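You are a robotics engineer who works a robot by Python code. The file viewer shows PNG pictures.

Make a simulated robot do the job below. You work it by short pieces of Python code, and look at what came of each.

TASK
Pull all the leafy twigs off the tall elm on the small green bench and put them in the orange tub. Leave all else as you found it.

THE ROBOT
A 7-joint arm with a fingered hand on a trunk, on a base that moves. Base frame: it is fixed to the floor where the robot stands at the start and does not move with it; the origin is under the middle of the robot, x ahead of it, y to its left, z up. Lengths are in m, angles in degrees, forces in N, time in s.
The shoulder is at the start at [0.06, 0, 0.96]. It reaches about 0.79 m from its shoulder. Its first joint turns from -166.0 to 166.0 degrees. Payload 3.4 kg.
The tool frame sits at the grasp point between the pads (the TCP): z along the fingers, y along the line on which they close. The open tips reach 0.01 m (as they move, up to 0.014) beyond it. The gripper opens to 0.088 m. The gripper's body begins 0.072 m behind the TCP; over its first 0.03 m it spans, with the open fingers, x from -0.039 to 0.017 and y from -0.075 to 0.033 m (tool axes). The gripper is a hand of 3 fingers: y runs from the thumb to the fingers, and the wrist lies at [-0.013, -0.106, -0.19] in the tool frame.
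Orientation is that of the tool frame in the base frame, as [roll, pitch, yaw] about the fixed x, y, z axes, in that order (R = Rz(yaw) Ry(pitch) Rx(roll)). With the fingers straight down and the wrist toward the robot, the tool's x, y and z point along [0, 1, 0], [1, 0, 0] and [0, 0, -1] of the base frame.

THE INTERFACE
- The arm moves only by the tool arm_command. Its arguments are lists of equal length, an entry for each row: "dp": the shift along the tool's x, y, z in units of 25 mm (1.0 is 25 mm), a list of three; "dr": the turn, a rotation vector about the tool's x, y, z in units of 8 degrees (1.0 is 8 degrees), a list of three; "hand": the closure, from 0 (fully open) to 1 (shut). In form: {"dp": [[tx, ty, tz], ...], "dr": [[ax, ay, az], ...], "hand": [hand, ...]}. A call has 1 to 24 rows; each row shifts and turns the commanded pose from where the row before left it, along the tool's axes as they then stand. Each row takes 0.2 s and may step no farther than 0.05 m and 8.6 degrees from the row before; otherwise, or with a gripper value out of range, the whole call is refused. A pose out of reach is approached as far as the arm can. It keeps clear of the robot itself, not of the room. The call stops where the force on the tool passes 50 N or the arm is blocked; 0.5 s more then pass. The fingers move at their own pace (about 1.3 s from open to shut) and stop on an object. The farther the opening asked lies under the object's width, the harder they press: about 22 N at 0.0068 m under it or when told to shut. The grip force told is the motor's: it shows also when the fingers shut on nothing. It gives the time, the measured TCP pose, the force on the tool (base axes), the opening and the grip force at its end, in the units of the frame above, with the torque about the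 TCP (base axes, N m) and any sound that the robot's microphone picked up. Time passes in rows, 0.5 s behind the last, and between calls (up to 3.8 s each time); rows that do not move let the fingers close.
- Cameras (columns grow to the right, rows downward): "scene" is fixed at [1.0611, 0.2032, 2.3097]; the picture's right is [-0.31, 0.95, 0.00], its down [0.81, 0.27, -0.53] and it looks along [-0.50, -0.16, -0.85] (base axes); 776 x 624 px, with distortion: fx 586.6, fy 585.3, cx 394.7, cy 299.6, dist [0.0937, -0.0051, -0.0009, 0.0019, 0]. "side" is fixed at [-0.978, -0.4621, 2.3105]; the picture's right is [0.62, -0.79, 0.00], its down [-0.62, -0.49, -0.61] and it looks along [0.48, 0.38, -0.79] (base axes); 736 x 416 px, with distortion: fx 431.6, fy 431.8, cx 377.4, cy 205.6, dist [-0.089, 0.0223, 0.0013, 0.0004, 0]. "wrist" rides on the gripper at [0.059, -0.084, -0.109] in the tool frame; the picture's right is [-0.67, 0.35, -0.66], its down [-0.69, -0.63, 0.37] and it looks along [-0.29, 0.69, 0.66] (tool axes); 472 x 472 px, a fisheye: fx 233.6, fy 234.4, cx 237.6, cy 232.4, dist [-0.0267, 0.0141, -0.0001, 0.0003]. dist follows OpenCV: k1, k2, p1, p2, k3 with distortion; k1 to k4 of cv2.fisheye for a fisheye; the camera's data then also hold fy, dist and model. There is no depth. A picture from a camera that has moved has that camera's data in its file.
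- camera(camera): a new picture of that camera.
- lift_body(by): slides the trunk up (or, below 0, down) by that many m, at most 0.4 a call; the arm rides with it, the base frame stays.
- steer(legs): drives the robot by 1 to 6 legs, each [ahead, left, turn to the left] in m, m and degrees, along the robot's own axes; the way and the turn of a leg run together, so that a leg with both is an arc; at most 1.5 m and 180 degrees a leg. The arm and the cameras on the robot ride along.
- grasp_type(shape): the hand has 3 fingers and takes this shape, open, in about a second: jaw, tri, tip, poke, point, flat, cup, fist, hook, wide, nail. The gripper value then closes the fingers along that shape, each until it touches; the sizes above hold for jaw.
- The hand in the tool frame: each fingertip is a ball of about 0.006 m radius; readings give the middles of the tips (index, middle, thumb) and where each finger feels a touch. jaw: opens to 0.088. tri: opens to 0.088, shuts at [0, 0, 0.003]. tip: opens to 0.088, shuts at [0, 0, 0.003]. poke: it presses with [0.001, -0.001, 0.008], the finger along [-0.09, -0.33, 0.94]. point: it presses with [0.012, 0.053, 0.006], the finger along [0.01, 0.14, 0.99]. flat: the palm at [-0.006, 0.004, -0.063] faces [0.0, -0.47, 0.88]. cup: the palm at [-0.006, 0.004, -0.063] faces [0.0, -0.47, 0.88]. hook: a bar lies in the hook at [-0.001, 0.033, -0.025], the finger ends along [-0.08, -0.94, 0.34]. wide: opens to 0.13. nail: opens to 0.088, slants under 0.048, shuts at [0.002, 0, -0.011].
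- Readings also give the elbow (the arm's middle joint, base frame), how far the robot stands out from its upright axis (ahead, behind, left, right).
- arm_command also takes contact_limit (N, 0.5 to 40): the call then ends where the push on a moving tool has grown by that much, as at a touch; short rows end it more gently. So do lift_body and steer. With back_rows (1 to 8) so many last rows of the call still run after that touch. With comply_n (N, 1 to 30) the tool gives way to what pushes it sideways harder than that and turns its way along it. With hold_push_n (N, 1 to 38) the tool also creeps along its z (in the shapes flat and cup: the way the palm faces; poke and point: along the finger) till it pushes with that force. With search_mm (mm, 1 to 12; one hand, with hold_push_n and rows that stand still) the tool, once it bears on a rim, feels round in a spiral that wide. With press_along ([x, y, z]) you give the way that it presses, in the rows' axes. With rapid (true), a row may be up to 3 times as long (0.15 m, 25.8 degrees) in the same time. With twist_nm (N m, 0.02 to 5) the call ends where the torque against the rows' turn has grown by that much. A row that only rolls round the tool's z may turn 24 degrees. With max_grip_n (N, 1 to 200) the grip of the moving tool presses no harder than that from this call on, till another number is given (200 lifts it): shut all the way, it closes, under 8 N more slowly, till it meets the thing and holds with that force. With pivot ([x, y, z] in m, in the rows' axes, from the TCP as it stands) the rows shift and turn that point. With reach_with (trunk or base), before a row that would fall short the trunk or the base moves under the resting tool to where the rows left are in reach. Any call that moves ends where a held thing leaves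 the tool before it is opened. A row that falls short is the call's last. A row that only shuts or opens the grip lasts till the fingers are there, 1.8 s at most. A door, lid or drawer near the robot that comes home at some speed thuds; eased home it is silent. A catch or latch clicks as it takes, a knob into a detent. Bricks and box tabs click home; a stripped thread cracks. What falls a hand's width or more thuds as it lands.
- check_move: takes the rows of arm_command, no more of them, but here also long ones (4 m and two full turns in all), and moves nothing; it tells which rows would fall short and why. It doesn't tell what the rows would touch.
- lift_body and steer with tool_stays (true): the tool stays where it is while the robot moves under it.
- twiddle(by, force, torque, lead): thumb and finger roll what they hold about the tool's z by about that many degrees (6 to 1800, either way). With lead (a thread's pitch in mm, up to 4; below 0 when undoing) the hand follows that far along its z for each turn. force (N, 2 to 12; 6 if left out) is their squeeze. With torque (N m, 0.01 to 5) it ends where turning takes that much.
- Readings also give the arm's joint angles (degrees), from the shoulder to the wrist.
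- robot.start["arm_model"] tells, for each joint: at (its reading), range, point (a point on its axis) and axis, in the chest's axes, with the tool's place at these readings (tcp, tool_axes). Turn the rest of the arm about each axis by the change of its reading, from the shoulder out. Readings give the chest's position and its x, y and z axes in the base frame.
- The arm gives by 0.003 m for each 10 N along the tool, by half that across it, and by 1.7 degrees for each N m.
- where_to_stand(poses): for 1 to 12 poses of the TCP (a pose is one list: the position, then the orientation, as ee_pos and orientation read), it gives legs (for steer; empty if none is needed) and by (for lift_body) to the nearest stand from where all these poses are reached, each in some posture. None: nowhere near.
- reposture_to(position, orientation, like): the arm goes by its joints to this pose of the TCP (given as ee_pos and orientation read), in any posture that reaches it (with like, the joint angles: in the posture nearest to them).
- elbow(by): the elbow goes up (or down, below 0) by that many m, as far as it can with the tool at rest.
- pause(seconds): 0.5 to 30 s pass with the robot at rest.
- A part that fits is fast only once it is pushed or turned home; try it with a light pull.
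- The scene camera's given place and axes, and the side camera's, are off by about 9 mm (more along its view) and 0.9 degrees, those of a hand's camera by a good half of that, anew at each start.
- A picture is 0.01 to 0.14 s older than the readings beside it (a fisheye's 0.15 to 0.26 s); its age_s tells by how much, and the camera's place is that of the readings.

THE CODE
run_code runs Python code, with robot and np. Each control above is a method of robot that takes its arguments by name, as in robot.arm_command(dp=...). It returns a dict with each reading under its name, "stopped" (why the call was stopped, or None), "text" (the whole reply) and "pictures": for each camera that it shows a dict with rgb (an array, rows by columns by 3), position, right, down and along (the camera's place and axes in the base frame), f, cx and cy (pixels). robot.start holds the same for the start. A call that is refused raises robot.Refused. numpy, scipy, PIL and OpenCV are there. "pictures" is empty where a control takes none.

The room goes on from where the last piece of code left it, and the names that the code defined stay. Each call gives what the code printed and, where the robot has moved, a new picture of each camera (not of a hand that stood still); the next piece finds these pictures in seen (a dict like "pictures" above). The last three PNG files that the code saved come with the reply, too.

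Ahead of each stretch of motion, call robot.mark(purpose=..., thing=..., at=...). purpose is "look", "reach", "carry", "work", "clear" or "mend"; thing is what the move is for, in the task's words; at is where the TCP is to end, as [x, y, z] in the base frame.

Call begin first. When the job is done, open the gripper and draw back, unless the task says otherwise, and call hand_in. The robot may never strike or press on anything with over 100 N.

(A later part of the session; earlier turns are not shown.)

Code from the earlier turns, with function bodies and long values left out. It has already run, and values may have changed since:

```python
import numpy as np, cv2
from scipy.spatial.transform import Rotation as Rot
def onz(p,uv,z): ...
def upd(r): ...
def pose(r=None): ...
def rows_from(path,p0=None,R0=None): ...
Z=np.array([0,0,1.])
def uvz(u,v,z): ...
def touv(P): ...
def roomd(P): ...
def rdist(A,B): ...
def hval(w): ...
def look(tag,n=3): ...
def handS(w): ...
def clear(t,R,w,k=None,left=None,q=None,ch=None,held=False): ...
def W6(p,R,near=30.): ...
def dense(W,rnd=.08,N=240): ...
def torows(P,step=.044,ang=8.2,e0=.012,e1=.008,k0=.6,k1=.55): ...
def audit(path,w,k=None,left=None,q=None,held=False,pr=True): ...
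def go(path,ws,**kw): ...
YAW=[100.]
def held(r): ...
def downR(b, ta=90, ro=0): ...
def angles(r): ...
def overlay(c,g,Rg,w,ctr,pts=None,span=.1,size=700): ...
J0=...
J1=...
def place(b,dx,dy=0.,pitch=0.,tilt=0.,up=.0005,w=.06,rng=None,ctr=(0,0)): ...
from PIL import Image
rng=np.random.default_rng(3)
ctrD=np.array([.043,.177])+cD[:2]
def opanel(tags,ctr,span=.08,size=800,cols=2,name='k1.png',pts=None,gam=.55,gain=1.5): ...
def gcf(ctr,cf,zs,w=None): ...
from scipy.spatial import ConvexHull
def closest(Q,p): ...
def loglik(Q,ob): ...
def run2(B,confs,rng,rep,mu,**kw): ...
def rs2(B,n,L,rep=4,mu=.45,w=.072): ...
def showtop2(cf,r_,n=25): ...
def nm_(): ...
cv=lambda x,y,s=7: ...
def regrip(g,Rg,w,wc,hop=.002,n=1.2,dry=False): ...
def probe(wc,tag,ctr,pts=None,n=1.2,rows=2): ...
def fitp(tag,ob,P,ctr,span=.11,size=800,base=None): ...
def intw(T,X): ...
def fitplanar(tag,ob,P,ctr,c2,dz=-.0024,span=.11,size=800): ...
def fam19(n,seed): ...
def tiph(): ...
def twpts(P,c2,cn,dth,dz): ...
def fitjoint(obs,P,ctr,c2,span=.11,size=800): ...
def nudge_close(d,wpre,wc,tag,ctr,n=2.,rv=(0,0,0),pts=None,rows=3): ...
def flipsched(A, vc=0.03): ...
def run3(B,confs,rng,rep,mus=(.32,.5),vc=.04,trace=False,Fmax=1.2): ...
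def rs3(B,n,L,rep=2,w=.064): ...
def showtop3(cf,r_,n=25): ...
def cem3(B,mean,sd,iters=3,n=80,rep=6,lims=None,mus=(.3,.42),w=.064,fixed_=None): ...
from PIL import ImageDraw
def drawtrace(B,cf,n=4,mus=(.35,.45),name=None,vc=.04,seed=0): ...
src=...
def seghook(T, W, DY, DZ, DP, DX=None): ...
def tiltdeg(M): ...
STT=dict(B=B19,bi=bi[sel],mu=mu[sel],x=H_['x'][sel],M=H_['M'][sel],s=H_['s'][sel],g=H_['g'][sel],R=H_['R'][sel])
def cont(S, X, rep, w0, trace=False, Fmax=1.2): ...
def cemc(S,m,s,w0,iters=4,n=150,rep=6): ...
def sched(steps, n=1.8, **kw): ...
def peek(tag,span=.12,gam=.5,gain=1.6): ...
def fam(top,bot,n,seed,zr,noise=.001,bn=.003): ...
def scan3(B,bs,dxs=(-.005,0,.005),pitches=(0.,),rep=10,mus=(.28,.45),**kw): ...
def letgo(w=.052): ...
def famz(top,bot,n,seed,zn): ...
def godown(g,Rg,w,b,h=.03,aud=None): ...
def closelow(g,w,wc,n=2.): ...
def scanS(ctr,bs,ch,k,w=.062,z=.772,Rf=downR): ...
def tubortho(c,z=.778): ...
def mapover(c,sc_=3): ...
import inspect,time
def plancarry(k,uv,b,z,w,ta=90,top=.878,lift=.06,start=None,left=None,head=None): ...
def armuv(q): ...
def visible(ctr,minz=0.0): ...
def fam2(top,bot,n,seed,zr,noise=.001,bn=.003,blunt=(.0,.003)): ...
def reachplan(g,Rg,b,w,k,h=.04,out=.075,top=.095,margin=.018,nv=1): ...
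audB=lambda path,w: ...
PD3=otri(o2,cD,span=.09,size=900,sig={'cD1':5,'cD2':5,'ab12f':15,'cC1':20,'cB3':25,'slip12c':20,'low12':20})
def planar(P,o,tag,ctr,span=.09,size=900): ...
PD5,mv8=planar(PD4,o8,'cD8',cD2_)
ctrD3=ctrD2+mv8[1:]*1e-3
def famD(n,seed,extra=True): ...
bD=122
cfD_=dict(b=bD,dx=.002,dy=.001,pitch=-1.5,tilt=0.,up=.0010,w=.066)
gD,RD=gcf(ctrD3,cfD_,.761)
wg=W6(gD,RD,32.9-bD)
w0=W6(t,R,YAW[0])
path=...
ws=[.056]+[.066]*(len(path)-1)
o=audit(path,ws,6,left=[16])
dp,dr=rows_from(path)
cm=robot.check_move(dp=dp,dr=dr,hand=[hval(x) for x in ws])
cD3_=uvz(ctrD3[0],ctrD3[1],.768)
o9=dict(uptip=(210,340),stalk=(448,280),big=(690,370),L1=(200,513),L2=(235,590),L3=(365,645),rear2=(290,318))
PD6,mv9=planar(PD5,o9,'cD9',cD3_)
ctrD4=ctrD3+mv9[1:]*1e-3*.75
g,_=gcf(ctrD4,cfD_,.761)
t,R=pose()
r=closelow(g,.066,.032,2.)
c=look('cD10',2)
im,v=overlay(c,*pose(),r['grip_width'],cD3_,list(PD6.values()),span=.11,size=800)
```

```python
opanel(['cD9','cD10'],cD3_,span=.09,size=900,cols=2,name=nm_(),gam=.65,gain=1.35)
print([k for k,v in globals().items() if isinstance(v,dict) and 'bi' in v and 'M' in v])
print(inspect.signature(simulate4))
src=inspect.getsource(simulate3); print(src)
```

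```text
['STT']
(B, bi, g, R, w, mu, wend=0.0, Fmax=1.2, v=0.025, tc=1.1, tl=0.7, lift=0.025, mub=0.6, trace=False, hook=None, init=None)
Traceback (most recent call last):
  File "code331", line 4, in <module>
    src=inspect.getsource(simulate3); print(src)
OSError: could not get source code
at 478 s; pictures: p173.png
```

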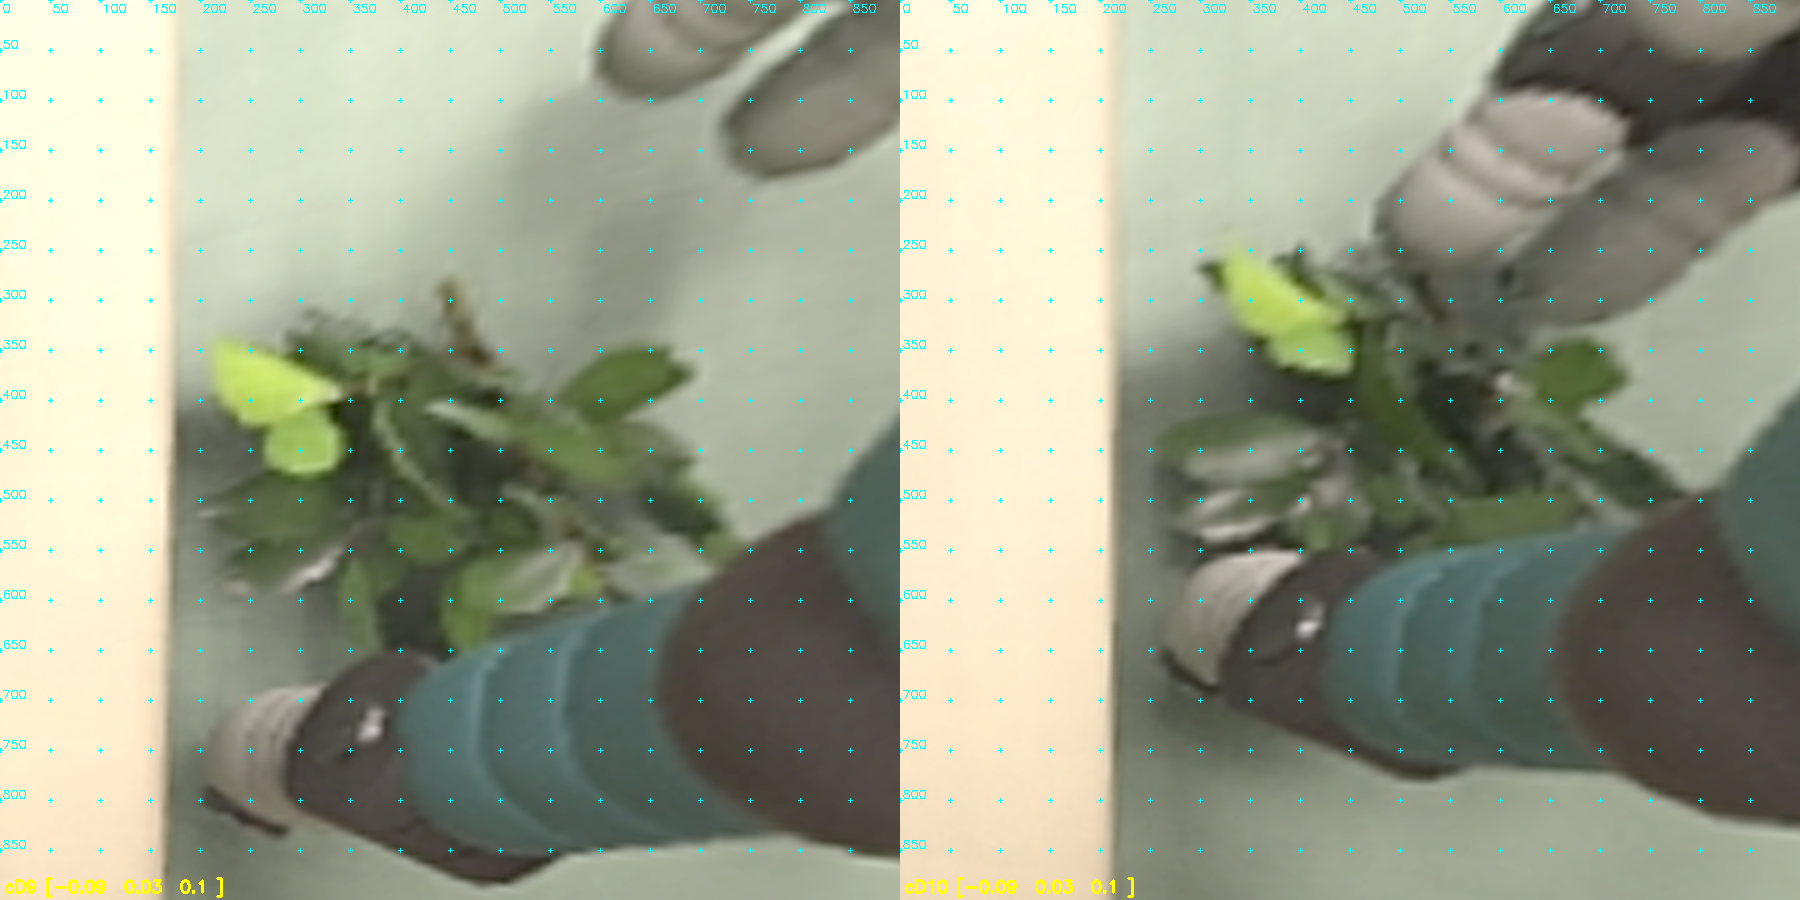

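```python
print({k:(getattr(v,'shape',None) or type(v)) for k,v in STT.items()})
BD5=famD(20,8)+famD(10,9,False)
n=600; G=[];Rr=[]
for i in range(n):
    g_,R_=place(b=122,dx=.002,dy=0.,pitch=-1.,up=rng.uniform(.0015,.0032),w=.066,rng=rng); G.append(g_);Rr.append(R_)
G=np.array(G);Rr=np.array(Rr); bi=rng.integers(0,len(BD5),n); mu=rng.uniform(.3,.55,n); z=np.zeros(n)
T=np.array([0,.85,1.3]); W=np.c_[z+.066,z+.029,z+.029]; Z3=np.zeros((n,3))
o=simulate4(BD5,bi,G,Rr,W[:,0],mu,hook=seghook(T,W,Z3,Z3,Z3),tc=1.3,tl=.001,v=.04,trace=True)
print({k:(getattr(v,'shape',None) or type(v)) for k,v in o.items()})
tilt=np.degrees(np.arccos(np.clip(o['M'][:,2,2],-1,1))); print(np.histogram(tilt,[0,3,6,10,15,20,30,45,90])[0]); print(np.percentile(o['s'].sum(1)*44,[5,25,50,75,95]))
```

```text
{'B': <class 'list'>, 'bi': (115,), 'mu': (115,), 'x': (115, 3), 'M': (115, 3, 3), 's': (115, 2), 'g': (115, 3), 'R': (115, 3, 3)}
{'ok': (600,), 'ang': (600,), 'out': <class 'list'>, 'x': (600, 3), 'M': (600, 3, 3), 's': (600, 2), 'fn': (600, 6), 'Pt': (600, 6, 3), 'nw': (600, 6, 3), 'g': (600, 3), 'R': (600, 3, 3), 'zmin': (600,)}
[ 36 101  54  10  74 321   4   0]
[29.     29.     29.     31.8663 34.8774]
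at 478 s; pictures: none, as the robot has not moved
```

```python
wv=o['s'].sum(1)*44; sel=(tilt>4)&(tilt<17)&(wv>29.3)&(wv<35)&(o['fn'][:,4:].sum(1)>.3); print(sel.sum(),np.percentile(mu[sel],[10,50,90]))
print('normals',o['nw'][sel][:4].round(2),o['fn'][sel][:4].round(2))
SD=dict(B=BD5,bi=bi[sel],mu=mu[sel],x=o['x'][sel],M=o['M'][sel],s=o['s'][sel],g=o['g'][sel],R=o['R'][sel])
print('plain',cont(SD,np.array([[.02,0,0,0,0,.012,0,.012,0,0],[.028,0,.006,0,0,.018,0,.014,0,0],[.028,0,.004,11,0,.018,0,.012,11,0],[.028,.003,.007,20,0,.02,.005,.012,20,0]]),60,.029))
t0=time.time()
m=cemc(SD,[.026,0,.005,10,0,.018,0,.012,10,0],[.005,.004,.003,10,.001,.006,.005,.005,12,.001],.029,iters=5,n=150,rep=6); print(time.time()-t0)
```

```text
119 [0.3422 0.4506 0.5313]
normals [[[ 0.3   0.71  0.63]
  [ 0.36  0.68  0.63]
  [ 0.37  0.68  0.64]
  [ 0.4   0.55  0.74]
  [-0.38 -0.92  0.07]
  [-0.5  -0.8   0.32]]

 [[ 0.32  0.72  0.62]
  [ 0.4   0.66  0.63]
  [ 0.4   0.66  0.63]
  [ 0.43  0.55  0.72]
  [-0.43 -0.9   0.06]
  [-0.54 -0.78  0.32]]

 [[ 0.43  0.56  0.71]
  [ 0.45  0.54  0.71]
  [ 0.45  0.51  0.73]
  [ 0.45  0.45  0.77]
  [-0.54 -0.82 -0.17]
  [-0.44 -0.79  0.44]]

 [[ 0.37  0.65  0.67]
  [ 0.37  0.65  0.67]
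  [ 0.37  0.65  0.67]
  [ 0.37  0.64  0.67]
  [-0.55 -0.77 -0.32]
  [-0.35 -0.77  0.54]]] [[0.4  0.   0.76 0.   1.16 0.  ]
 [0.39 0.   0.75 0.   1.16 0.  ]
 [0.8  0.   0.49 0.   1.15 0.  ]
 [0.51 0.   0.6  0.   1.09 0.  ]]
plain [0.6    0.6167 0.85   0.8833]
0 mean 0.73 elite 1.00 [25.2  0.7  6.5 15.2  0.4 17.7 -0.2 14.2 18.  -0. ] [ 5.1  4.   3.2 10.1  1.   5.6  5.2  3.8 12.7  1. ]
1 mean 0.79 elite 1.00 [24.1  0.2  7.7 15.3  0.1 18.9 -1.8 14.7 25.9 -0. ] [ 4.8  4.2  2.7  9.3  1.   5.   4.8  3.1 13.   1. ]
2 mean 0.87 elite 1.00 [24.5 -0.6  7.9 18.6  0.1 18.4 -1.2 16.4 26.3 -0.1] [ 4.6  4.   2.8  7.8  1.   5.1  4.7  3.  13.   1. ]
3 mean 0.83 elite 1.00 [24.3 -0.5  9.1 20.9  0.3 18.5 -2.4 16.7 25.  -0.3] [ 4.6  3.9  2.6  7.9  0.9  5.   4.5  2.8 11.8  0.9]
4 mean 0.88 elite 1.00 [23.5 -1.7  9.5 21.7  0.2 17.9 -1.2 16.1 25.2 -0.2] [ 4.2  3.7  2.3  7.9  0.8  4.4  4.6  2.4 12.5  1. ]
88.8067274093628
at 478 s; pictures: none, as the robot has not moved
```

```python
X=np.array([[.0235,-.001,.009,21,0,.018,-.001,.016,24,0],[.025,0,.007,16,0,.018,0,.015,20,0],[.025,0,.007,16,0,.018,0,.015,16,0],[.026,0,.006,12,0,.018,0,.014,12,0],[.026,0,.008,16,0,.02,0,.018,24,0],[.023,0,.007,16,0,.016,0,.014,16,0]])
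print(cont(SD,X,150,.029))
t,R=pose()
for dp_ in (16,24):
    R2=R@Rot.from_euler('x',dp_,degrees=True).as_matrix(); pth=[(t+Z*.007*(i/3),R@Rot.from_euler('x',dp_*i/3,degrees=True).as_matrix()) for i in (1,2,3)]+[(t+Z*.016,R2),(t+Z*.05,R2)]
    audit(pth,.025,6,left=[16])
def drawcont(S,x,w0,n=4):
    o=cont(S,np.array([x]),n,w0,trace=True); fr=o['out'][::2][:9]; Sz=200; im=Image.new('RGB',(Sz*len(fr),Sz*n),'white'); d=ImageDraw.Draw(im)
    X=np.repeat(np.atleast_2d(x),n,0); z=np.zeros(n); T=np.array([0,.4,.8,1.1,1.5,1.8]); W=np.c_[z+w0,X[:,0],X[:,5],z,z,z]; DY=np.c_[z,X[:,1],X[:,6],X[:,6],X[:,6],X[:,6]]; DZ=np.c_[z,X[:,2],X[:,7],X[:,7],X[:,7]+.035,X[:,7]+.035]; DP=np.c_[z,X[:,3],X[:,8],X[:,8],X[:,8],X[:,8]]
    hk=seghook(T,W,DY,DZ,DP); G=S['g'][o['j']]; Rr=S['R'][o['j']]
    for j,(t_,x_,s,fn,M) in enumerate(fr):
        g,R,_=hk(t_,G,Rr)
        for i in range(n):
            V=S['B'][S['bi'][o['j'][i]]]['V']; V=V[np.abs(V).sum(1)>0]; W_=V@M[i].T+x_[i]; J=(J0+(J1-J0)*s[i,[0,0,1]][:,None,None]).reshape(9,3)@R[i].T+g[i]; y=Rr[i][:,1]*[1,1,0]
            f=lambda P:np.c_[(P-G[i])@y*2200+Sz/2,Sz-15-P[:,2]*2200]+[j*Sz,i*Sz]; p=f(W_); q=f(J)
            for tr in ConvexHull(V).simplices: d.polygon([tuple(p[k]) for k in tr],outline=(0,150,0))
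            for a in (0,3,6): c=(200,0,0) if a==6 else (0,0,200); d.line([tuple(q[a]),tuple(q[a+1]),tuple(q[a+2])],fill=c,width=2); d.ellipse([q[a,0]-13,q[a,1]-13,q[a,0]+13,q[a,1]+13],outline=c)
            d.line([(j*Sz,i*Sz+Sz-15),(j*Sz+Sz,i*Sz+Sz-15)],fill=0); d.text((j*Sz+4,i*Sz+4),'t%.1f w%.0f ok%d F%.1f'%(t_,s[i].sum()*44,o['ok'][i],fn[i,4:].sum()),fill=0)
    im.save(nm_())
drawcont(SD,X[1],.029,5)
```

```text
[0.9533 0.9267 0.9267 0.8333 0.94   0.8933]
rows 5 clear wood/leaf/room [0.029 0.098 0.003] at [2 2 0] ikerr 0.0001 jump 6 margin 23 [-17.  69. -74.  50.  42.  92.  91.]
rows 5 clear wood/leaf/room [0.014 0.097 0.002] at [2 2 1] ikerr 0.0001 jump 8 margin 25 [-17.  66. -72.  56.  46.  89.  87.]
Traceback (most recent call last):
  File "code334", line 20, in <module>
    drawcont(SD,X[1],.029,5)
    ~~~~~~~~^^^^^^^^^^^^^^^^
  File "code334", line 11, in drawcont
    for j,(t_,x_,s,fn,M) in enumerate(fr):
          ^^^^^^^^^^^^^^
ValueError: too many values to unpack (expected 5)
at 478 s; pictures: none, as the robot has not moved
```

```python
def sched2(steps,n=2.,**kw):
    # steps: (dx,dy,dz up,pitch,w) cumulative, level hand frame
    t,R=pose(); y=R[:,1].copy(); y[2]=0; y/=np.linalg.norm(y); x=np.cross(y,-Z)
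    path=[(t+x*s[0]+y*s[1]+Z*s[2],R@Rot.from_euler('x',s[3],degrees=True).as_matrix()) for s in steps]; dp,dr=rows_from(path)
    r=upd(robot.arm_command(dp=dp,dr=dr,hand=[hval(s[4]) if s[4]>0 else 1. for s in steps],max_grip_n=n,**kw)); angles(r); print(r['fingertips'],r['t'],r['stopped'],'tips',tiph()); return r
r=sched2([(0,0,.0023,5.3,.0285),(0,0,.0047,10.7,.0265),(0,0,.007,16,.0245)],n=2.)
c=look('cD11',2)
im,v=overlay(c,*pose(),r['grip_width'],cD3_+Z*.005,None,span=.11,size=800); Image.fromarray(im).save(nm_())
```

```text
w 0.0307 grip 2.2 F None z 0.7788
   index {'p': [3.3, 15.8, 7.5], 'lat': -23, 'down': 39}
   middle {'p': [-8.3, 19.8, 9.8], 'lat': 18, 'down': 67}
   thumb {'p': [-0.1, -17.8, 3.2], 'lat': -5, 'down': -2}
[[0.0051, 0.0199, 0.0041], [-0.0091, 0.0222, 0.0041], [0.0005, -0.024, 0.0035]] 479.5 None tips [769.8 769.3 781.4]
at 479 s; pictures: scene, wrist, side, p174.png
```

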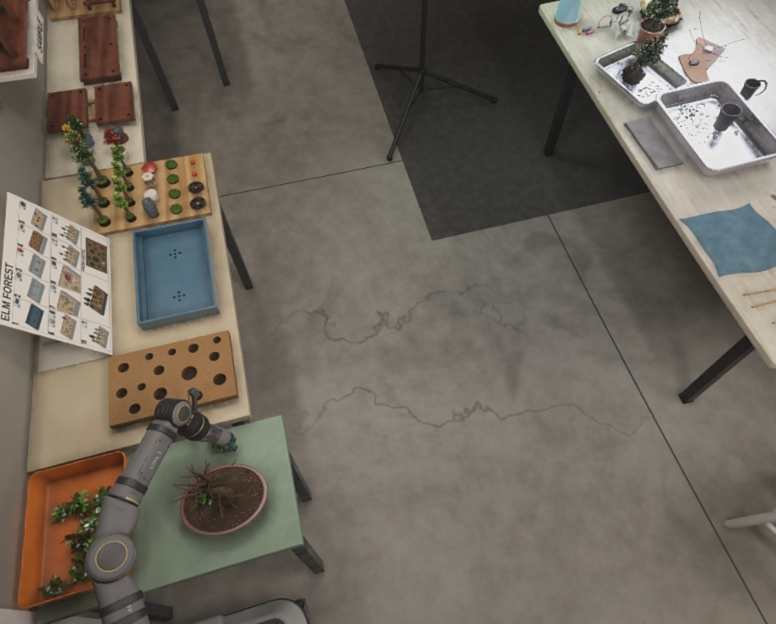

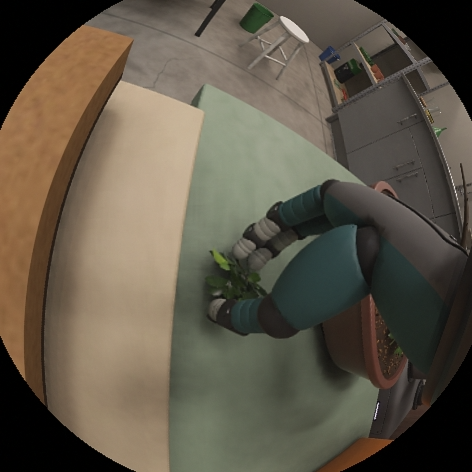

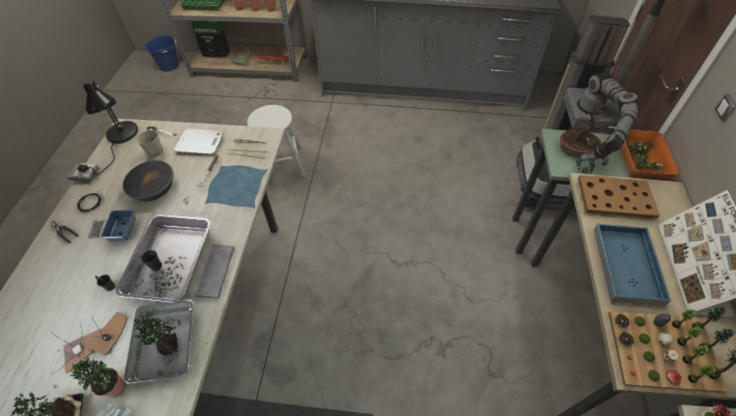

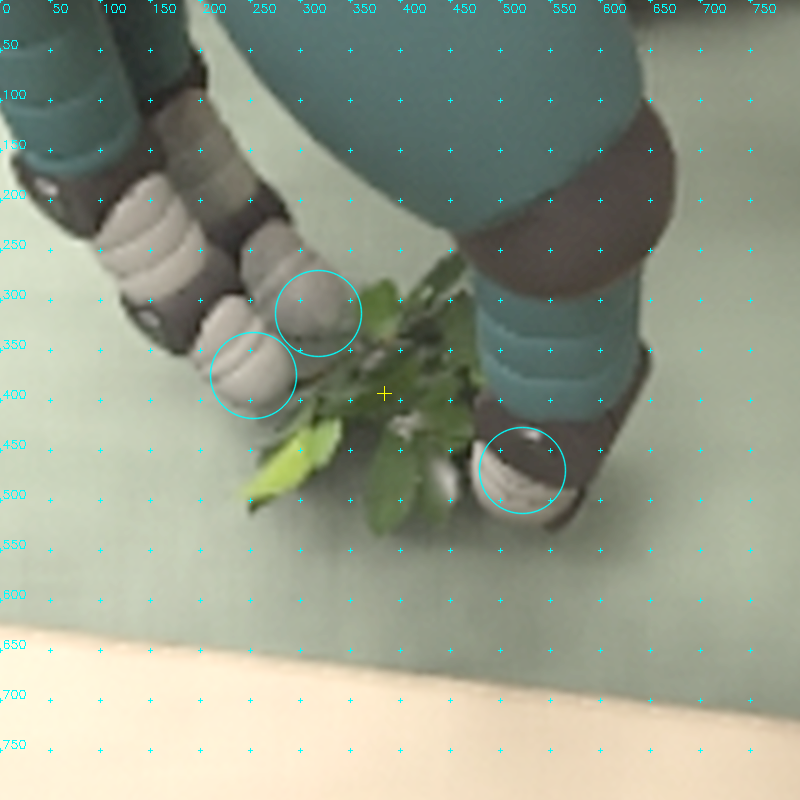

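```python
j=np.tile(np.arange(len(SD['bi'])),3); n=len(j); z=np.zeros(n); mu2=np.clip(SD['mu'][j]+rng.uniform(0,.12,n),.3,.62)
T=np.array([0,.6,.9]); W=np.c_[z+.029,z+.0245,z+.0245]; DZ=np.c_[z,z+.0062,z+.0062]; DP=np.c_[z,z+16,z+16]; Z3=np.zeros((n,3))
o=simulate4(SD['B'],SD['bi'][j],SD['g'][j],SD['R'][j],W[:,0],mu2,hook=seghook(T,W,Z3,DZ,DP),tc=.9,tl=.001,v=.04,init=(SD['x'][j],SD['M'][j],SD['s'][j]),trace=True)
tilt=np.degrees(np.arccos(np.clip(o['M'][:,2,2],-1,1))); wv=o['s'].sum(1)*44; print(np.percentile(tilt,[5,25,50,75,95]),np.percentile(wv,[5,25,50,75,95]))
sel=(tilt>17)&(tilt<32)&(wv>28.5)&(o['fn'][:,4:].sum(1)>.3); print(sel.sum(),np.percentile(mu2[sel],[10,50,90]))
SD2=dict(B=BD5,bi=SD['bi'][j][sel],mu=mu2[sel],x=o['x'][sel],M=o['M'][sel],s=o['s'][sel],g=o['g'][sel],R=o['R'][sel])
print(len(o['out'][0]),[getattr(a,'shape',a) for a in o['out'][0]])
X=np.array([[.02,0,.004,0,0,.014,0,.008,0,0],[.022,0,.006,0,0,.016,0,.012,0,0],[.022,0,.004,-8,0,.016,0,.008,-16,0],[.02,0,.002,-8,0,.014,0,.006,-16,0],[.024,0,.008,0,0,.018,0,.016,0,0],[.02,-.004,.004,0,0,.014,-.008,.008,0,0],[.02,.004,.004,0,0,.014,.008,.008,0,0]])
print(cont(SD2,X,120,.0245))
```

```text
[26.2497 27.5296 31.038  45.4062 50.5361] [24.5    24.5    28.2415 30.231  31.1222]
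167 [0.4069 0.518  0.6022]
8 [0.0, (357, 3), (357, 2), (357, 6), (357, 3, 3), (357, 3), (357, 3, 3), (357, 6, 3)]
[0.8667 0.9167 0.7083 0.675  0.8917 0.8417 0.9083]
at 479 s; pictures: none, as the robot has not moved
```

```python
src=inspect.getsource(drawcont).replace('for j,(t_,x_,s,fn,M) in enumerate(fr):','for j,(t_,x_,s,fn,M,*_r) in enumerate(fr):'); exec(src)
m=cemc(SD2,[.022,0.001,.006,2,0,.016,0.002,.012,2,0],[.004,.003,.003,5,.001,.005,.004,.005,6,.001],.0245,iters=3,n=120,rep=8)
print(cont(SD2,np.array([m,[.022,0,.006,0,0,.016,0,.012,0,0]]),200,.0245))
drawcont(SD2,m,.0245,6)
```

```text
0 mean 0.83 elite 1.00 [20.   2.4  5.7  1.8 -0.2 15.4  1.2 14.5  3.4 -0.1] [3.7 3.3 3.  5.  1.1 4.9 3.9 3.8 4.8 1. ]
1 mean 0.88 elite 1.00 [19.8  2.   6.1  1.7  0.1 14.4  0.8 15.4  5.6  0.1] [3.4 3.5 2.4 4.6 1.1 4.5 4.1 3.2 3.8 0.9]
2 mean 0.89 elite 1.00 [19.8  0.5  6.3  0.9  0.3 15.  -0.1 15.6  6.4  0.4] [2.8 3.6 2.1 4.  1.  4.7 3.8 3.2 3.6 0.9]
[0.94  0.905]
at 479 s; pictures: p175.png
```

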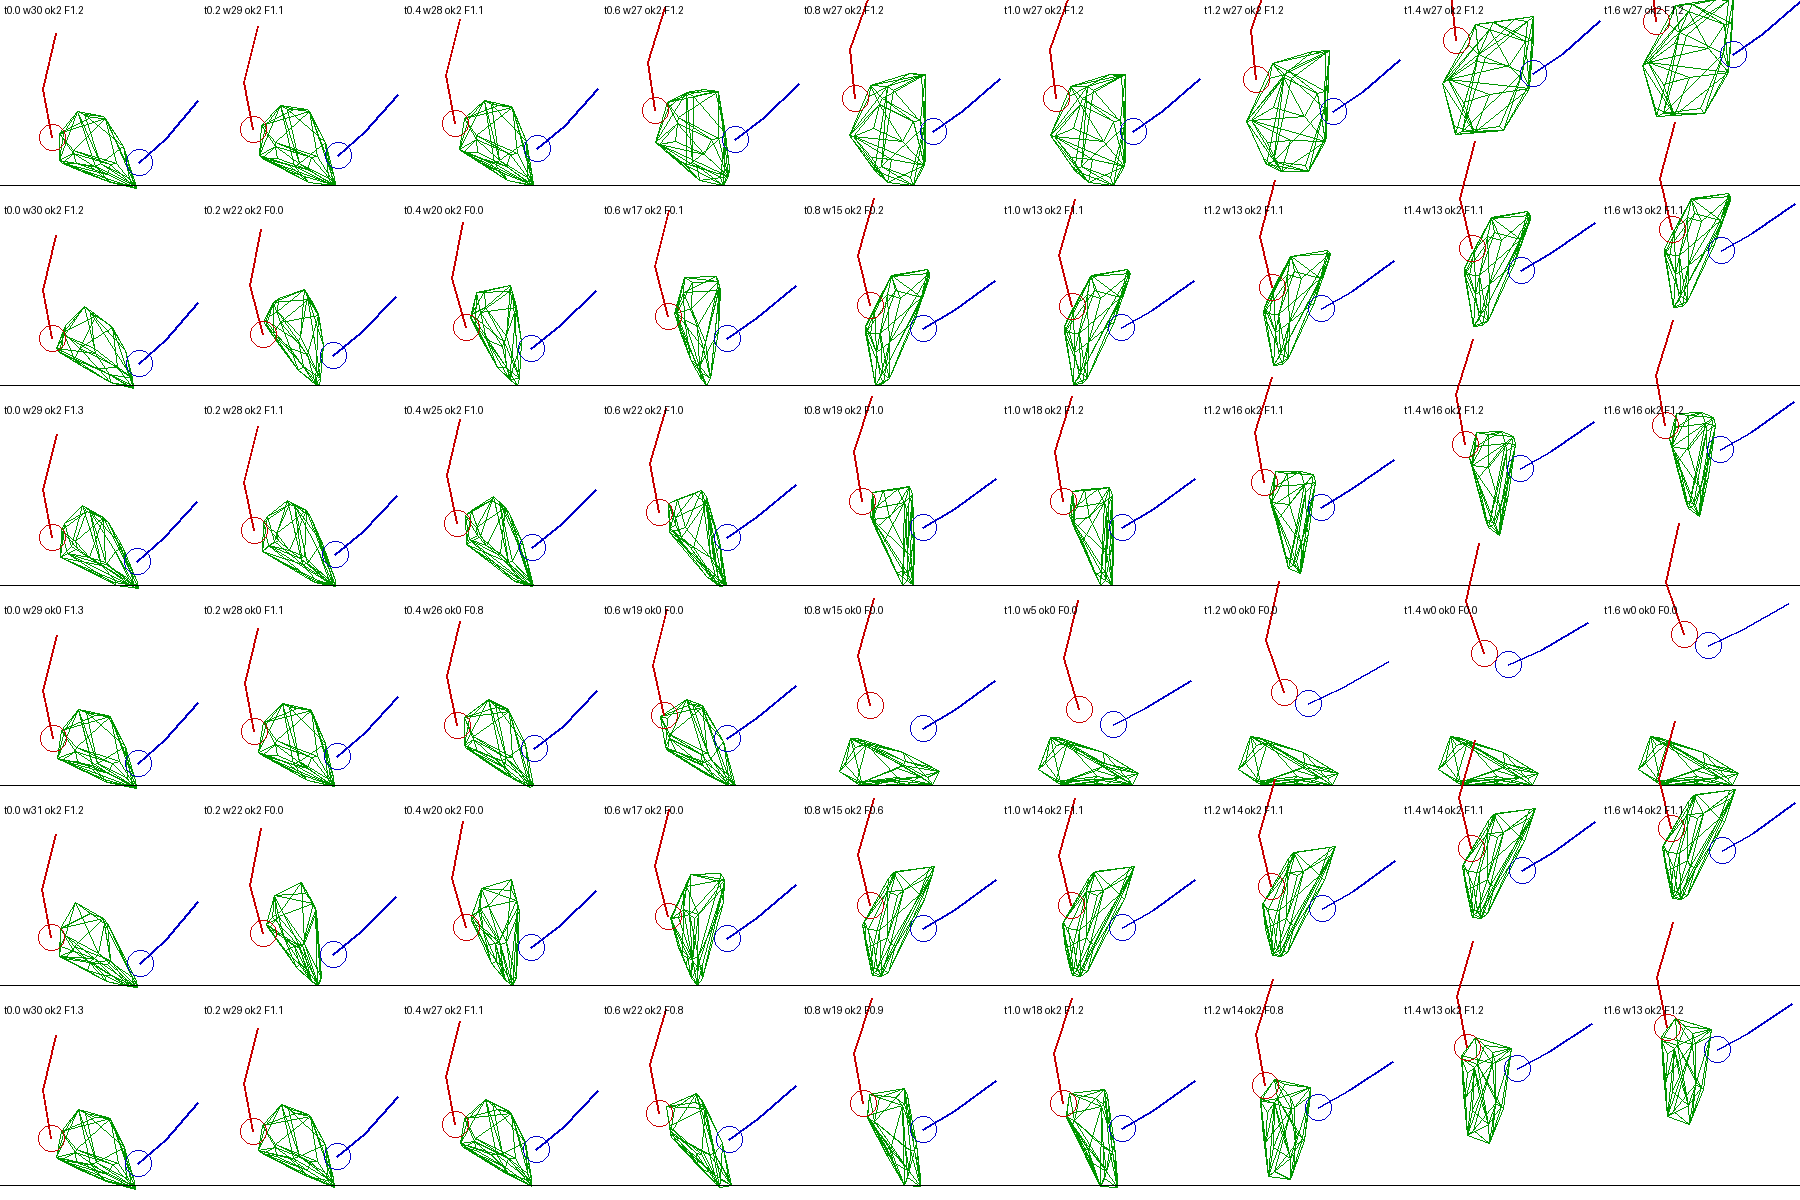

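```python
r=sched2([(0,0,.003,.5,.022),(0,.0005,.006,1,.020),(0,.0005,.009,2,.018)],n=2.)
c=look('cD12',2)
im,v=overlay(c,*pose(),r['grip_width'],cD3_+Z*.012,None,span=.11,size=800); Image.fromarray(im).save(nm_())
```

```text
w 0.0307 grip 2.1 F None z 0.7875
   index {'p': [4.6, 15.9, 6.9], 'lat': -3, 'down': 41}
   middle {'p': [-9.1, 20.1, 9.8], 'lat': 0, 'down': 69}
   thumb {'p': [0.5, -17.6, 3.3], 'lat': 0, 'down': -1}
[[0.0049, 0.0205, 0.0028], [-0.0091, 0.0222, 0.0041], [0.0005, -0.024, 0.0035]] 480.5 None tips [779.  777.3 791. ]
at 481 s; pictures: scene, wrist, side, p176.png
```

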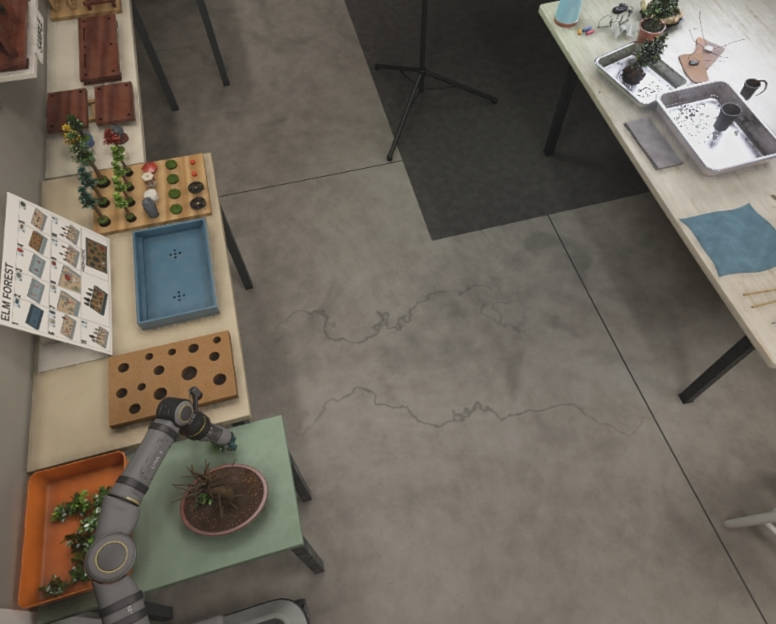

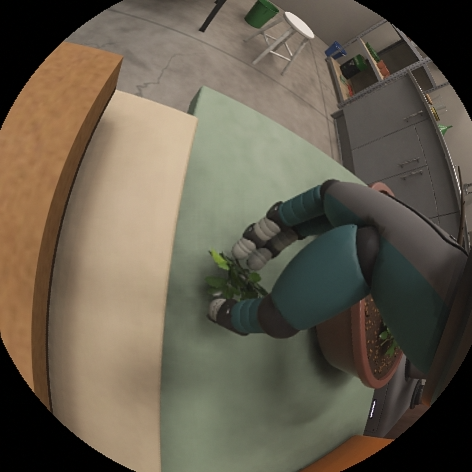

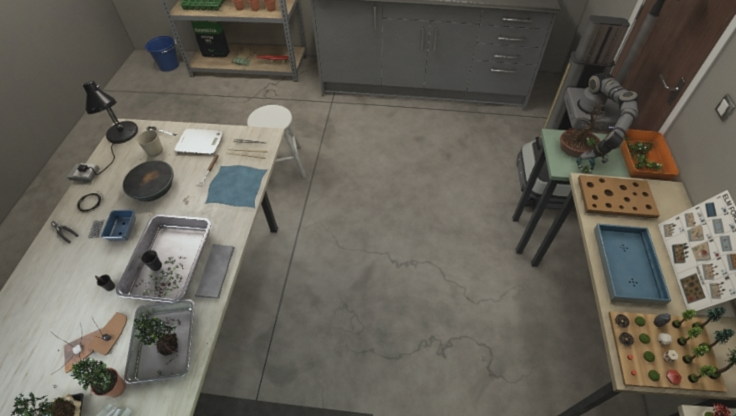

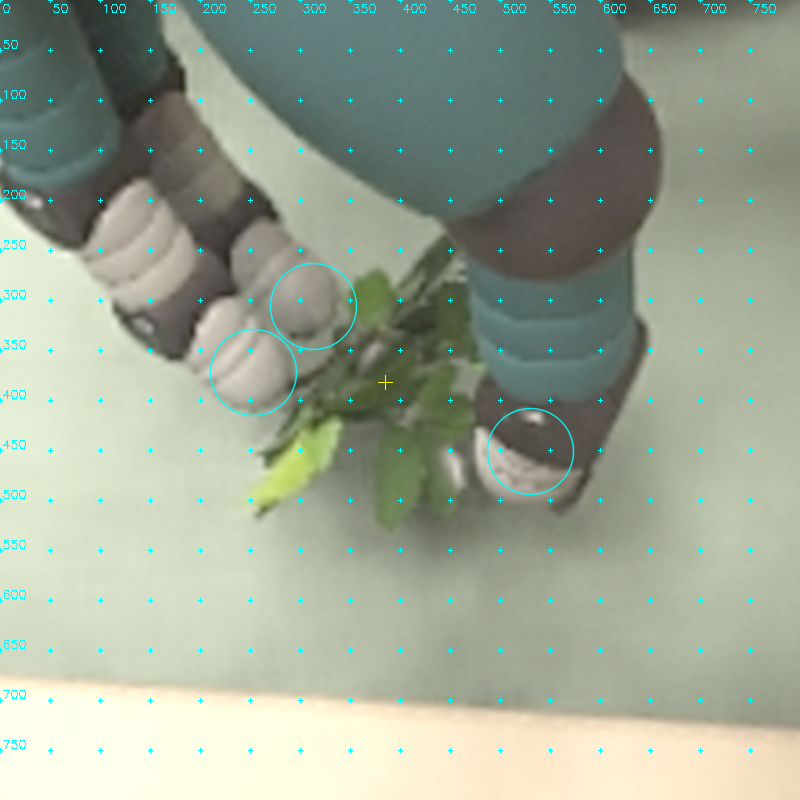

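```python
t,R=pose(); w0=W6(t,R,YAW[0]); print(w0[3:],touv(t))
def carryvia(vias,k,w,left):
    t,R=pose(); W=[W6(t,R,YAW[0])]+[W6(uvz(*p),downR(b,ta),32.9-b) for p,b,ta in vias]
    path=torows(dense(W,rnd=.03),step=.026,e0=.004,e1=.007,ang=6.); o=audit(path,w,k,left=left,held=True); p,b,ta=vias[-1]
    print('  end open',np.round(clear(uvz(*p),downR(b,ta),w+.025,k,[]),3),armuv(o[3])[[3,5]].tolist()); return path,W[-1],o
for b,ta,uv in [(100,107,(.1,.475)),(70,107,(.11,.475)),(45,105,(.125,.48)),(20,100,(.12,.48))]:
    print(b,ta); p_,we,o=carryvia([((.043,.18,.815),120,107),((.065,.31,.87),(122+b)/2,107),((uv[0],uv[1]-.01,.885),b,ta),((uv[0],uv[1],.815),b,ta)],6,.031,[16]); print(o[0][:,[0,2]].T.round(3))
```

```text
[-88.8272  20.5042   0.0132] [0.0392 0.1639 0.7875]
100 107
rows 20 clear wood/leaf/room [ 0.037  0.084 -0.085] at [ 0  5 19] ikerr 0.0004 jump 13 margin 0 [-50.  77. -59.  33.   9. 113. 114.]
  end open [ 0.1    0.1   -0.085] [[0.361, 0.485, 0.972], [0.085, 0.632, 0.966]]
[[ 0.037  0.049  0.06   0.073  0.084  0.09   0.088  0.081  0.076  0.077  0.084  0.097  0.1    0.1    0.1    0.1    0.1    0.1    0.1    0.1  ]
 [ 0.012  0.012  0.013  0.015  0.02   0.03   0.039  0.049  0.058  0.055  0.037  0.023  0.018 -0.007 -0.032 -0.057 -0.076 -0.082 -0.084 -0.085]]
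70 107
rows 20 clear wood/leaf/room [ 0.037  0.084 -0.071] at [ 0  5 19] ikerr 0.0001 jump 6 margin 16 [-83.  77. -82.  78.  22.  76.  85.]
  end open [ 0.1    0.1   -0.071] [[0.481, 0.554, 0.983], [0.176, 0.618, 0.966]]
[[ 0.037  0.049  0.061  0.075  0.093  0.089  0.087  0.084  0.08   0.08   0.086  0.097  0.1    0.1    0.1    0.1    0.1    0.1    0.1    0.1  ]
 [ 0.012  0.012  0.013  0.015  0.021  0.03   0.04   0.049  0.035  0.013 -0.004 -0.017 -0.029 -0.042 -0.052 -0.055 -0.062 -0.068 -0.07  -0.071]]
45 105
rows 21 clear wood/leaf/room [ 0.037  0.084 -0.063] at [ 0  6 18] ikerr 0.0001 jump 8 margin 18 [-98.  68. -83. 103.  22.  47.  68.]
  end open [ 0.1    0.1   -0.031] [[0.549, 0.552, 1.02], [0.241, 0.578, 0.971]]
[[ 0.037  0.049  0.061  0.075  0.093  0.088  0.086  0.087  0.084  0.083  0.086  0.092  0.1    0.1    0.1    0.1    0.1    0.1    0.1    0.1    0.1  ]
 [ 0.012  0.012  0.013  0.015  0.02   0.028  0.037  0.044  0.018 -0.003 -0.017 -0.027 -0.034 -0.04  -0.045 -0.048 -0.049 -0.057 -0.063 -0.06  -0.06 ]]
20 100
rows 24 clear wood/leaf/room [ 0.037  0.083 -0.027] at [ 0  6 13] ikerr 0.0002 jump 8 margin 19 [-99.  49. -79. 115.  23.  22.  40.]
  end open [0.1   0.1   0.002] [[0.545, 0.509, 1.096], [0.253, 0.515, 0.984]]
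[[ 0.037  0.05   0.062  0.078  0.092  0.087  0.085  0.085  0.086  0.086  0.087  0.09   0.095  0.1    0.1    0.1    0.1    0.1    0.1    0.1    0.1
   0.1    0.1    0.1  ]
 [ 0.012  0.012  0.013  0.015  0.021  0.028  0.035  0.041  0.018  0.    -0.011 -0.019 -0.025 -0.027 -0.024 -0.016 -0.005  0.007  0.016  0.015  0.004
  -0.008 -0.015 -0.017]]
at 481 s; pictures: none, as the robot has not moved
```

```python
print(W6(t,downR(122,70),32.9-122)[3:],rdist(downR(122,70),R))
for b,ta,uv in [(100,70,(.09,.47)),(70,70,(.1,.47)),(45,72,(.11,.48)),(20,74,(.115,.48))]:
    print(b,ta); p_,we,o=carryvia([((.041,.185,.815),120,70),((.06,.31,.872),(122+b)/2,70),((uv[0],uv[1]-.01,.888),b,ta),((uv[0],uv[1],.822),b,ta)],6,.031,[16]); print(o[0][:,[0,2]].T.round(3))
```

```text
[-89.0996  16.9983   0.2694] 3.5291393515965397
100 70
rows 18 clear wood/leaf/room [ 0.028  0.072 -0.003] at [ 0  5 17] ikerr 0.0001 jump 4 margin 22 [-62.  61. -73.  71.  40.  87.  98.]
  end open [0.1   0.1   0.011] [[0.409, 0.496, 1.045], [0.097, 0.506, 1.037]]
[[ 0.028  0.031  0.038  0.054  0.06   0.063  0.066  0.07   0.073  0.081  0.094  0.1    0.1    0.1    0.1    0.1    0.1    0.1  ]
 [ 0.012  0.012  0.015  0.024  0.034  0.043  0.052  0.062  0.052  0.04   0.033  0.028  0.027  0.02   0.011  0.003 -0.001 -0.003]]
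70 70
rows 18 clear wood/leaf/room [0.028 0.076 0.001] at [ 0  4 17] ikerr 0.0001 jump 4 margin 29 [-68.  55. -72.  82.  36.  73.  69.]
  end open [0.1  0.1  0.01] [[0.435, 0.497, 1.069], [0.124, 0.498, 1.037]]
[[0.028 0.031 0.039 0.054 0.059 0.065 0.069 0.078 0.08  0.087 0.098 0.1   0.1   0.1   0.1   0.1   0.1   0.1  ]
 [0.012 0.012 0.015 0.024 0.034 0.044 0.053 0.062 0.05  0.04  0.035 0.028 0.028 0.025 0.017 0.009 0.004 0.001]]
45 72
rows 19 clear wood/leaf/room [0.028 0.079 0.012] at [0 4 0] ikerr 0.0002 jump 4 margin 29 [-73.  49. -70.  89.  33.  62.  47.]
  end open [0.1   0.1   0.018] [[0.456, 0.491, 1.09], [0.149, 0.501, 1.035]]
[[0.028 0.031 0.039 0.054 0.057 0.063 0.07  0.078 0.086 0.091 0.1   0.1   0.1   0.1   0.1   0.1   0.1   0.1   0.1  ]
 [0.012 0.012 0.015 0.024 0.033 0.042 0.051 0.059 0.057 0.044 0.037 0.031 0.027 0.029 0.038 0.029 0.021 0.018 0.014]]
20 74
rows 23 clear wood/leaf/room [0.028 0.083 0.012] at [0 4 0] ikerr 0.0001 jump 5 margin 29 [-74.  41. -66.  96.  31.  50.  23.]
  end open [0.1  0.1  0.02] [[0.467, 0.47, 1.116], [0.166, 0.485, 1.034]]
[[0.028 0.031 0.038 0.051 0.055 0.057 0.062 0.068 0.076 0.085 0.092 0.098 0.1   0.1   0.1   0.1   0.1   0.1   0.1   0.1   0.1   0.1   0.1  ]
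 [0.012 0.012 0.015 0.022 0.029 0.036 0.042 0.049 0.056 0.062 0.058 0.048 0.04  0.033 0.029 0.027 0.028 0.034 0.044 0.03  0.023 0.021 0.02 ]]
at 481 s; pictures: none, as the robot has not moved
```

```python
p_,we,o=carryvia([((.042,.185,.812),120,70),((.065,.31,.868),85,70),((.108,.465,.886),45,71),((.112,.482,.82),42,71)],6,.031,[16]); print(o[0][:,[0,2]].T.round(3))
dp,dr=rows_from(p_); cm=robot.check_move(dp=dp,dr=dr,hand=[hval(.018)]*len(dp)); print(cm['text'][:40])
if 'every row' in cm['text'] and o[0][:,2].min()>.008:
    robot.mark(purpose='mend',thing='fallen leafy twig',at=p_[-1][0].tolist())
    r=go(p_,.018,max_grip_n=2.); angles(r); print(touv(pose()[0]))
    if not r['stopped']: YAW[0]=we[3]
    if held(r): letgo(.056)
```

```text
rows 19 clear wood/leaf/room [0.028 0.076 0.012] at [0 4 0] ikerr 0.0002 jump 4 margin 29 [-72.  48. -69.  89.  33.  61.  44.]
  end open [0.1   0.1   0.017] [[0.456, 0.488, 1.093], [0.149, 0.498, 1.034]]
[[0.028 0.031 0.039 0.053 0.055 0.061 0.069 0.077 0.082 0.088 0.098 0.1   0.1   0.1   0.1   0.1   0.1   0.1   0.1  ]
 [0.012 0.013 0.016 0.024 0.033 0.043 0.052 0.06  0.052 0.04  0.033 0.027 0.024 0.026 0.035 0.032 0.023 0.019 0.017]]
every row is in reach
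fingertips at the 
go: t 482.4 stopped in row 8: the held thing left the tool; the commanded pose is now the measured one err mm [-180.6  167.8   18.3] deg 62.5 w 0.0215 grip 1.6 q [-35.  60. -74.  70.  41.  82.  76.] [] {'stopped in row 8': 'the held thing left the tool; the commanded pose is now the measured one'}
w 0.0215 grip 1.6 F None z 0.8383
   index None
   middle None
   thumb None
[0.0514 0.243  0.8383]
at 483 s; pictures: scene, wrist, side
```

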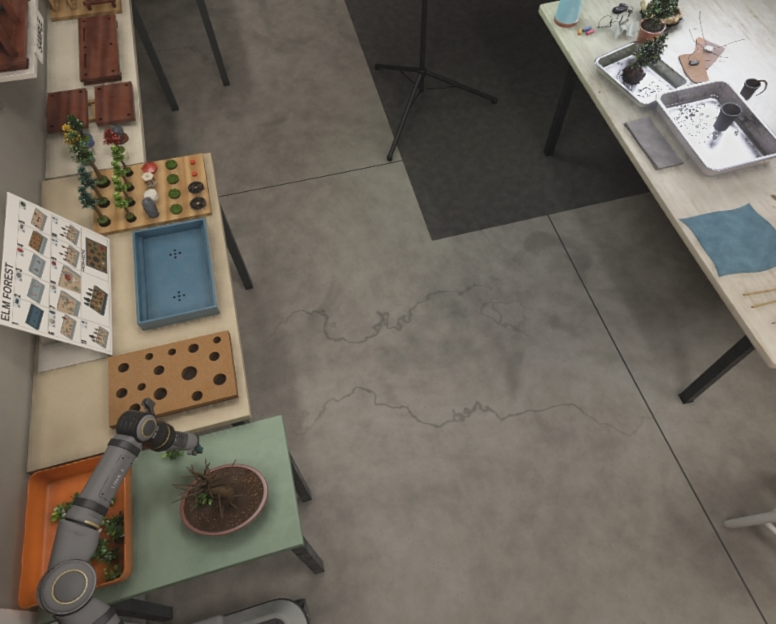

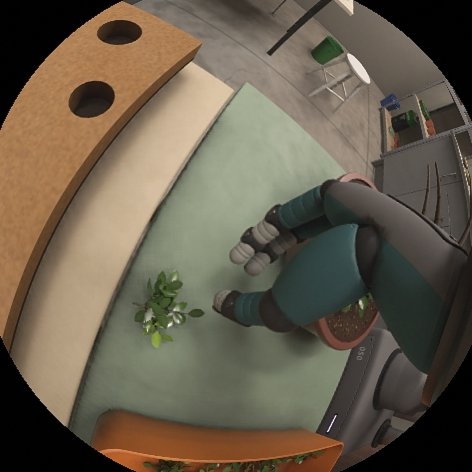

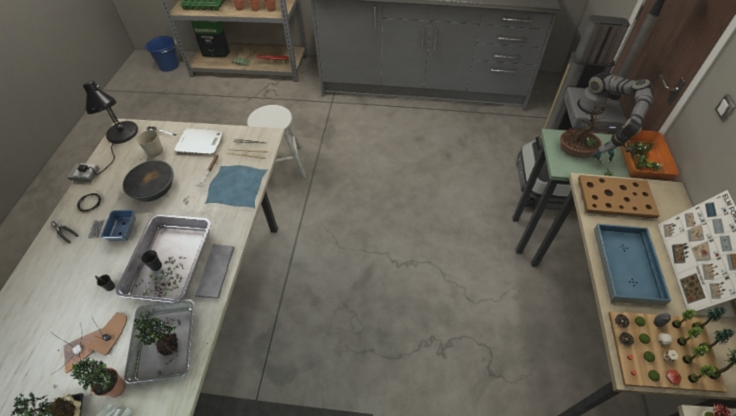

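```python
r=upd(robot.pause(seconds=.5))
t,R=pose(); YAW[0]=W6(t,R,-72.)[3]; print(W6(t,R,YAW[0])[3:],touv(t))
c=look('cE1',3)
p=onz(c,np.array([163.,308.]),.77); print(touv(p)); ctrE=touv(p)[:2]; cE=uvz(ctrE[0],ctrE[1],.768)
opanel(['cE1'],cE,span=.09,size=900,cols=1,name=nm_(),gam=.7,gain=1.25)
```

```text
[-71.7278  15.1294   5.2112] [0.0516 0.2429 0.8382]
[0.0377 0.282  0.77  ]
at 483 s; pictures: scene, wrist, side, p177.png
```

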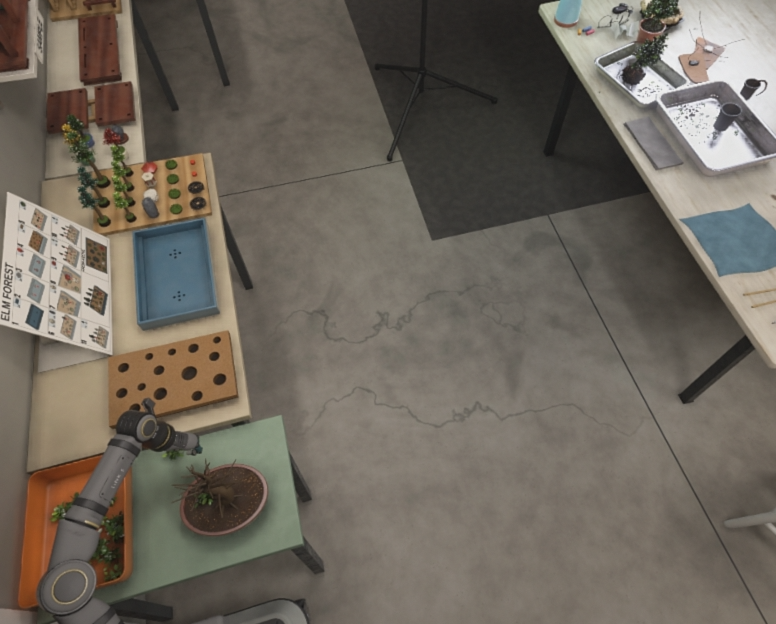

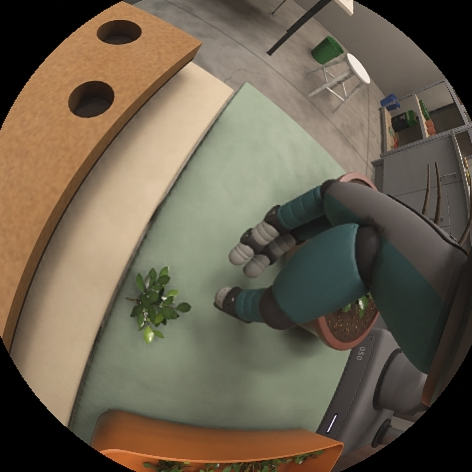

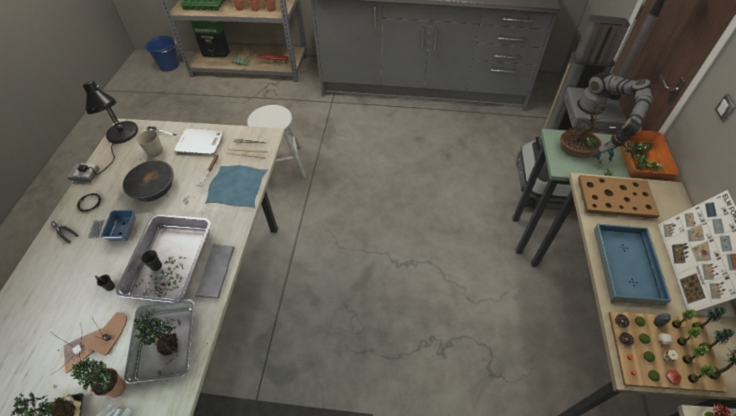

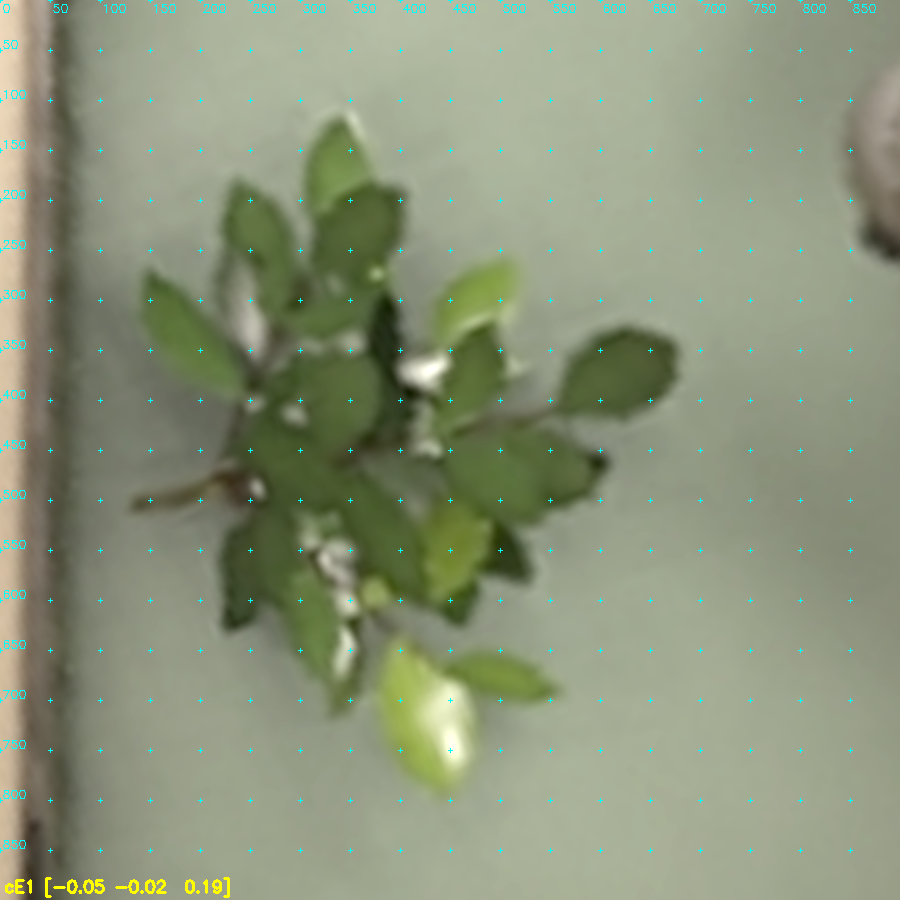

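```python
oE=dict(stalk=(130,508),hub=(225,485),uptip=(450,792),up3=(680,360),white=(340,112),big2=(235,180),big=(148,270),low1=(515,262),rear2=(335,718),lowmid=(403,188),up2=(562,692))
a=np.radians(209); Rm=np.array([[np.cos(a),-np.sin(a),0],[np.sin(a),np.cos(a),0],[0,0,1]])
P0={k:uvz(*(Rm@(touv(p)-[ctrD[0],ctrD[1],0])+[ctrE[0],ctrE[1],0])) for k,p in PD3.items()}
PE,mvE=planar(P0,oE,'cE1',cE)
opanel(['cE1'],cE,span=.09,size=900,cols=1,name=nm_(),gam=.7,gain=1.25,pts=PE)
```

```text
turn,du,dv [-3.8 -7.6 -1.8] {'stalk': [19, -4], 'hub': [18, -7], 'uptip': [35, -21], 'up3': [-70, 102], 'white': [3, 1], 'big2': [7, 6], 'big': [4, 10], 'low1': [-9, -13], 'rear2': [-12, -47], 'lowmid': [-41, 39], 'up2': [-8, 3]}
at 483 s; pictures: p178.png
```

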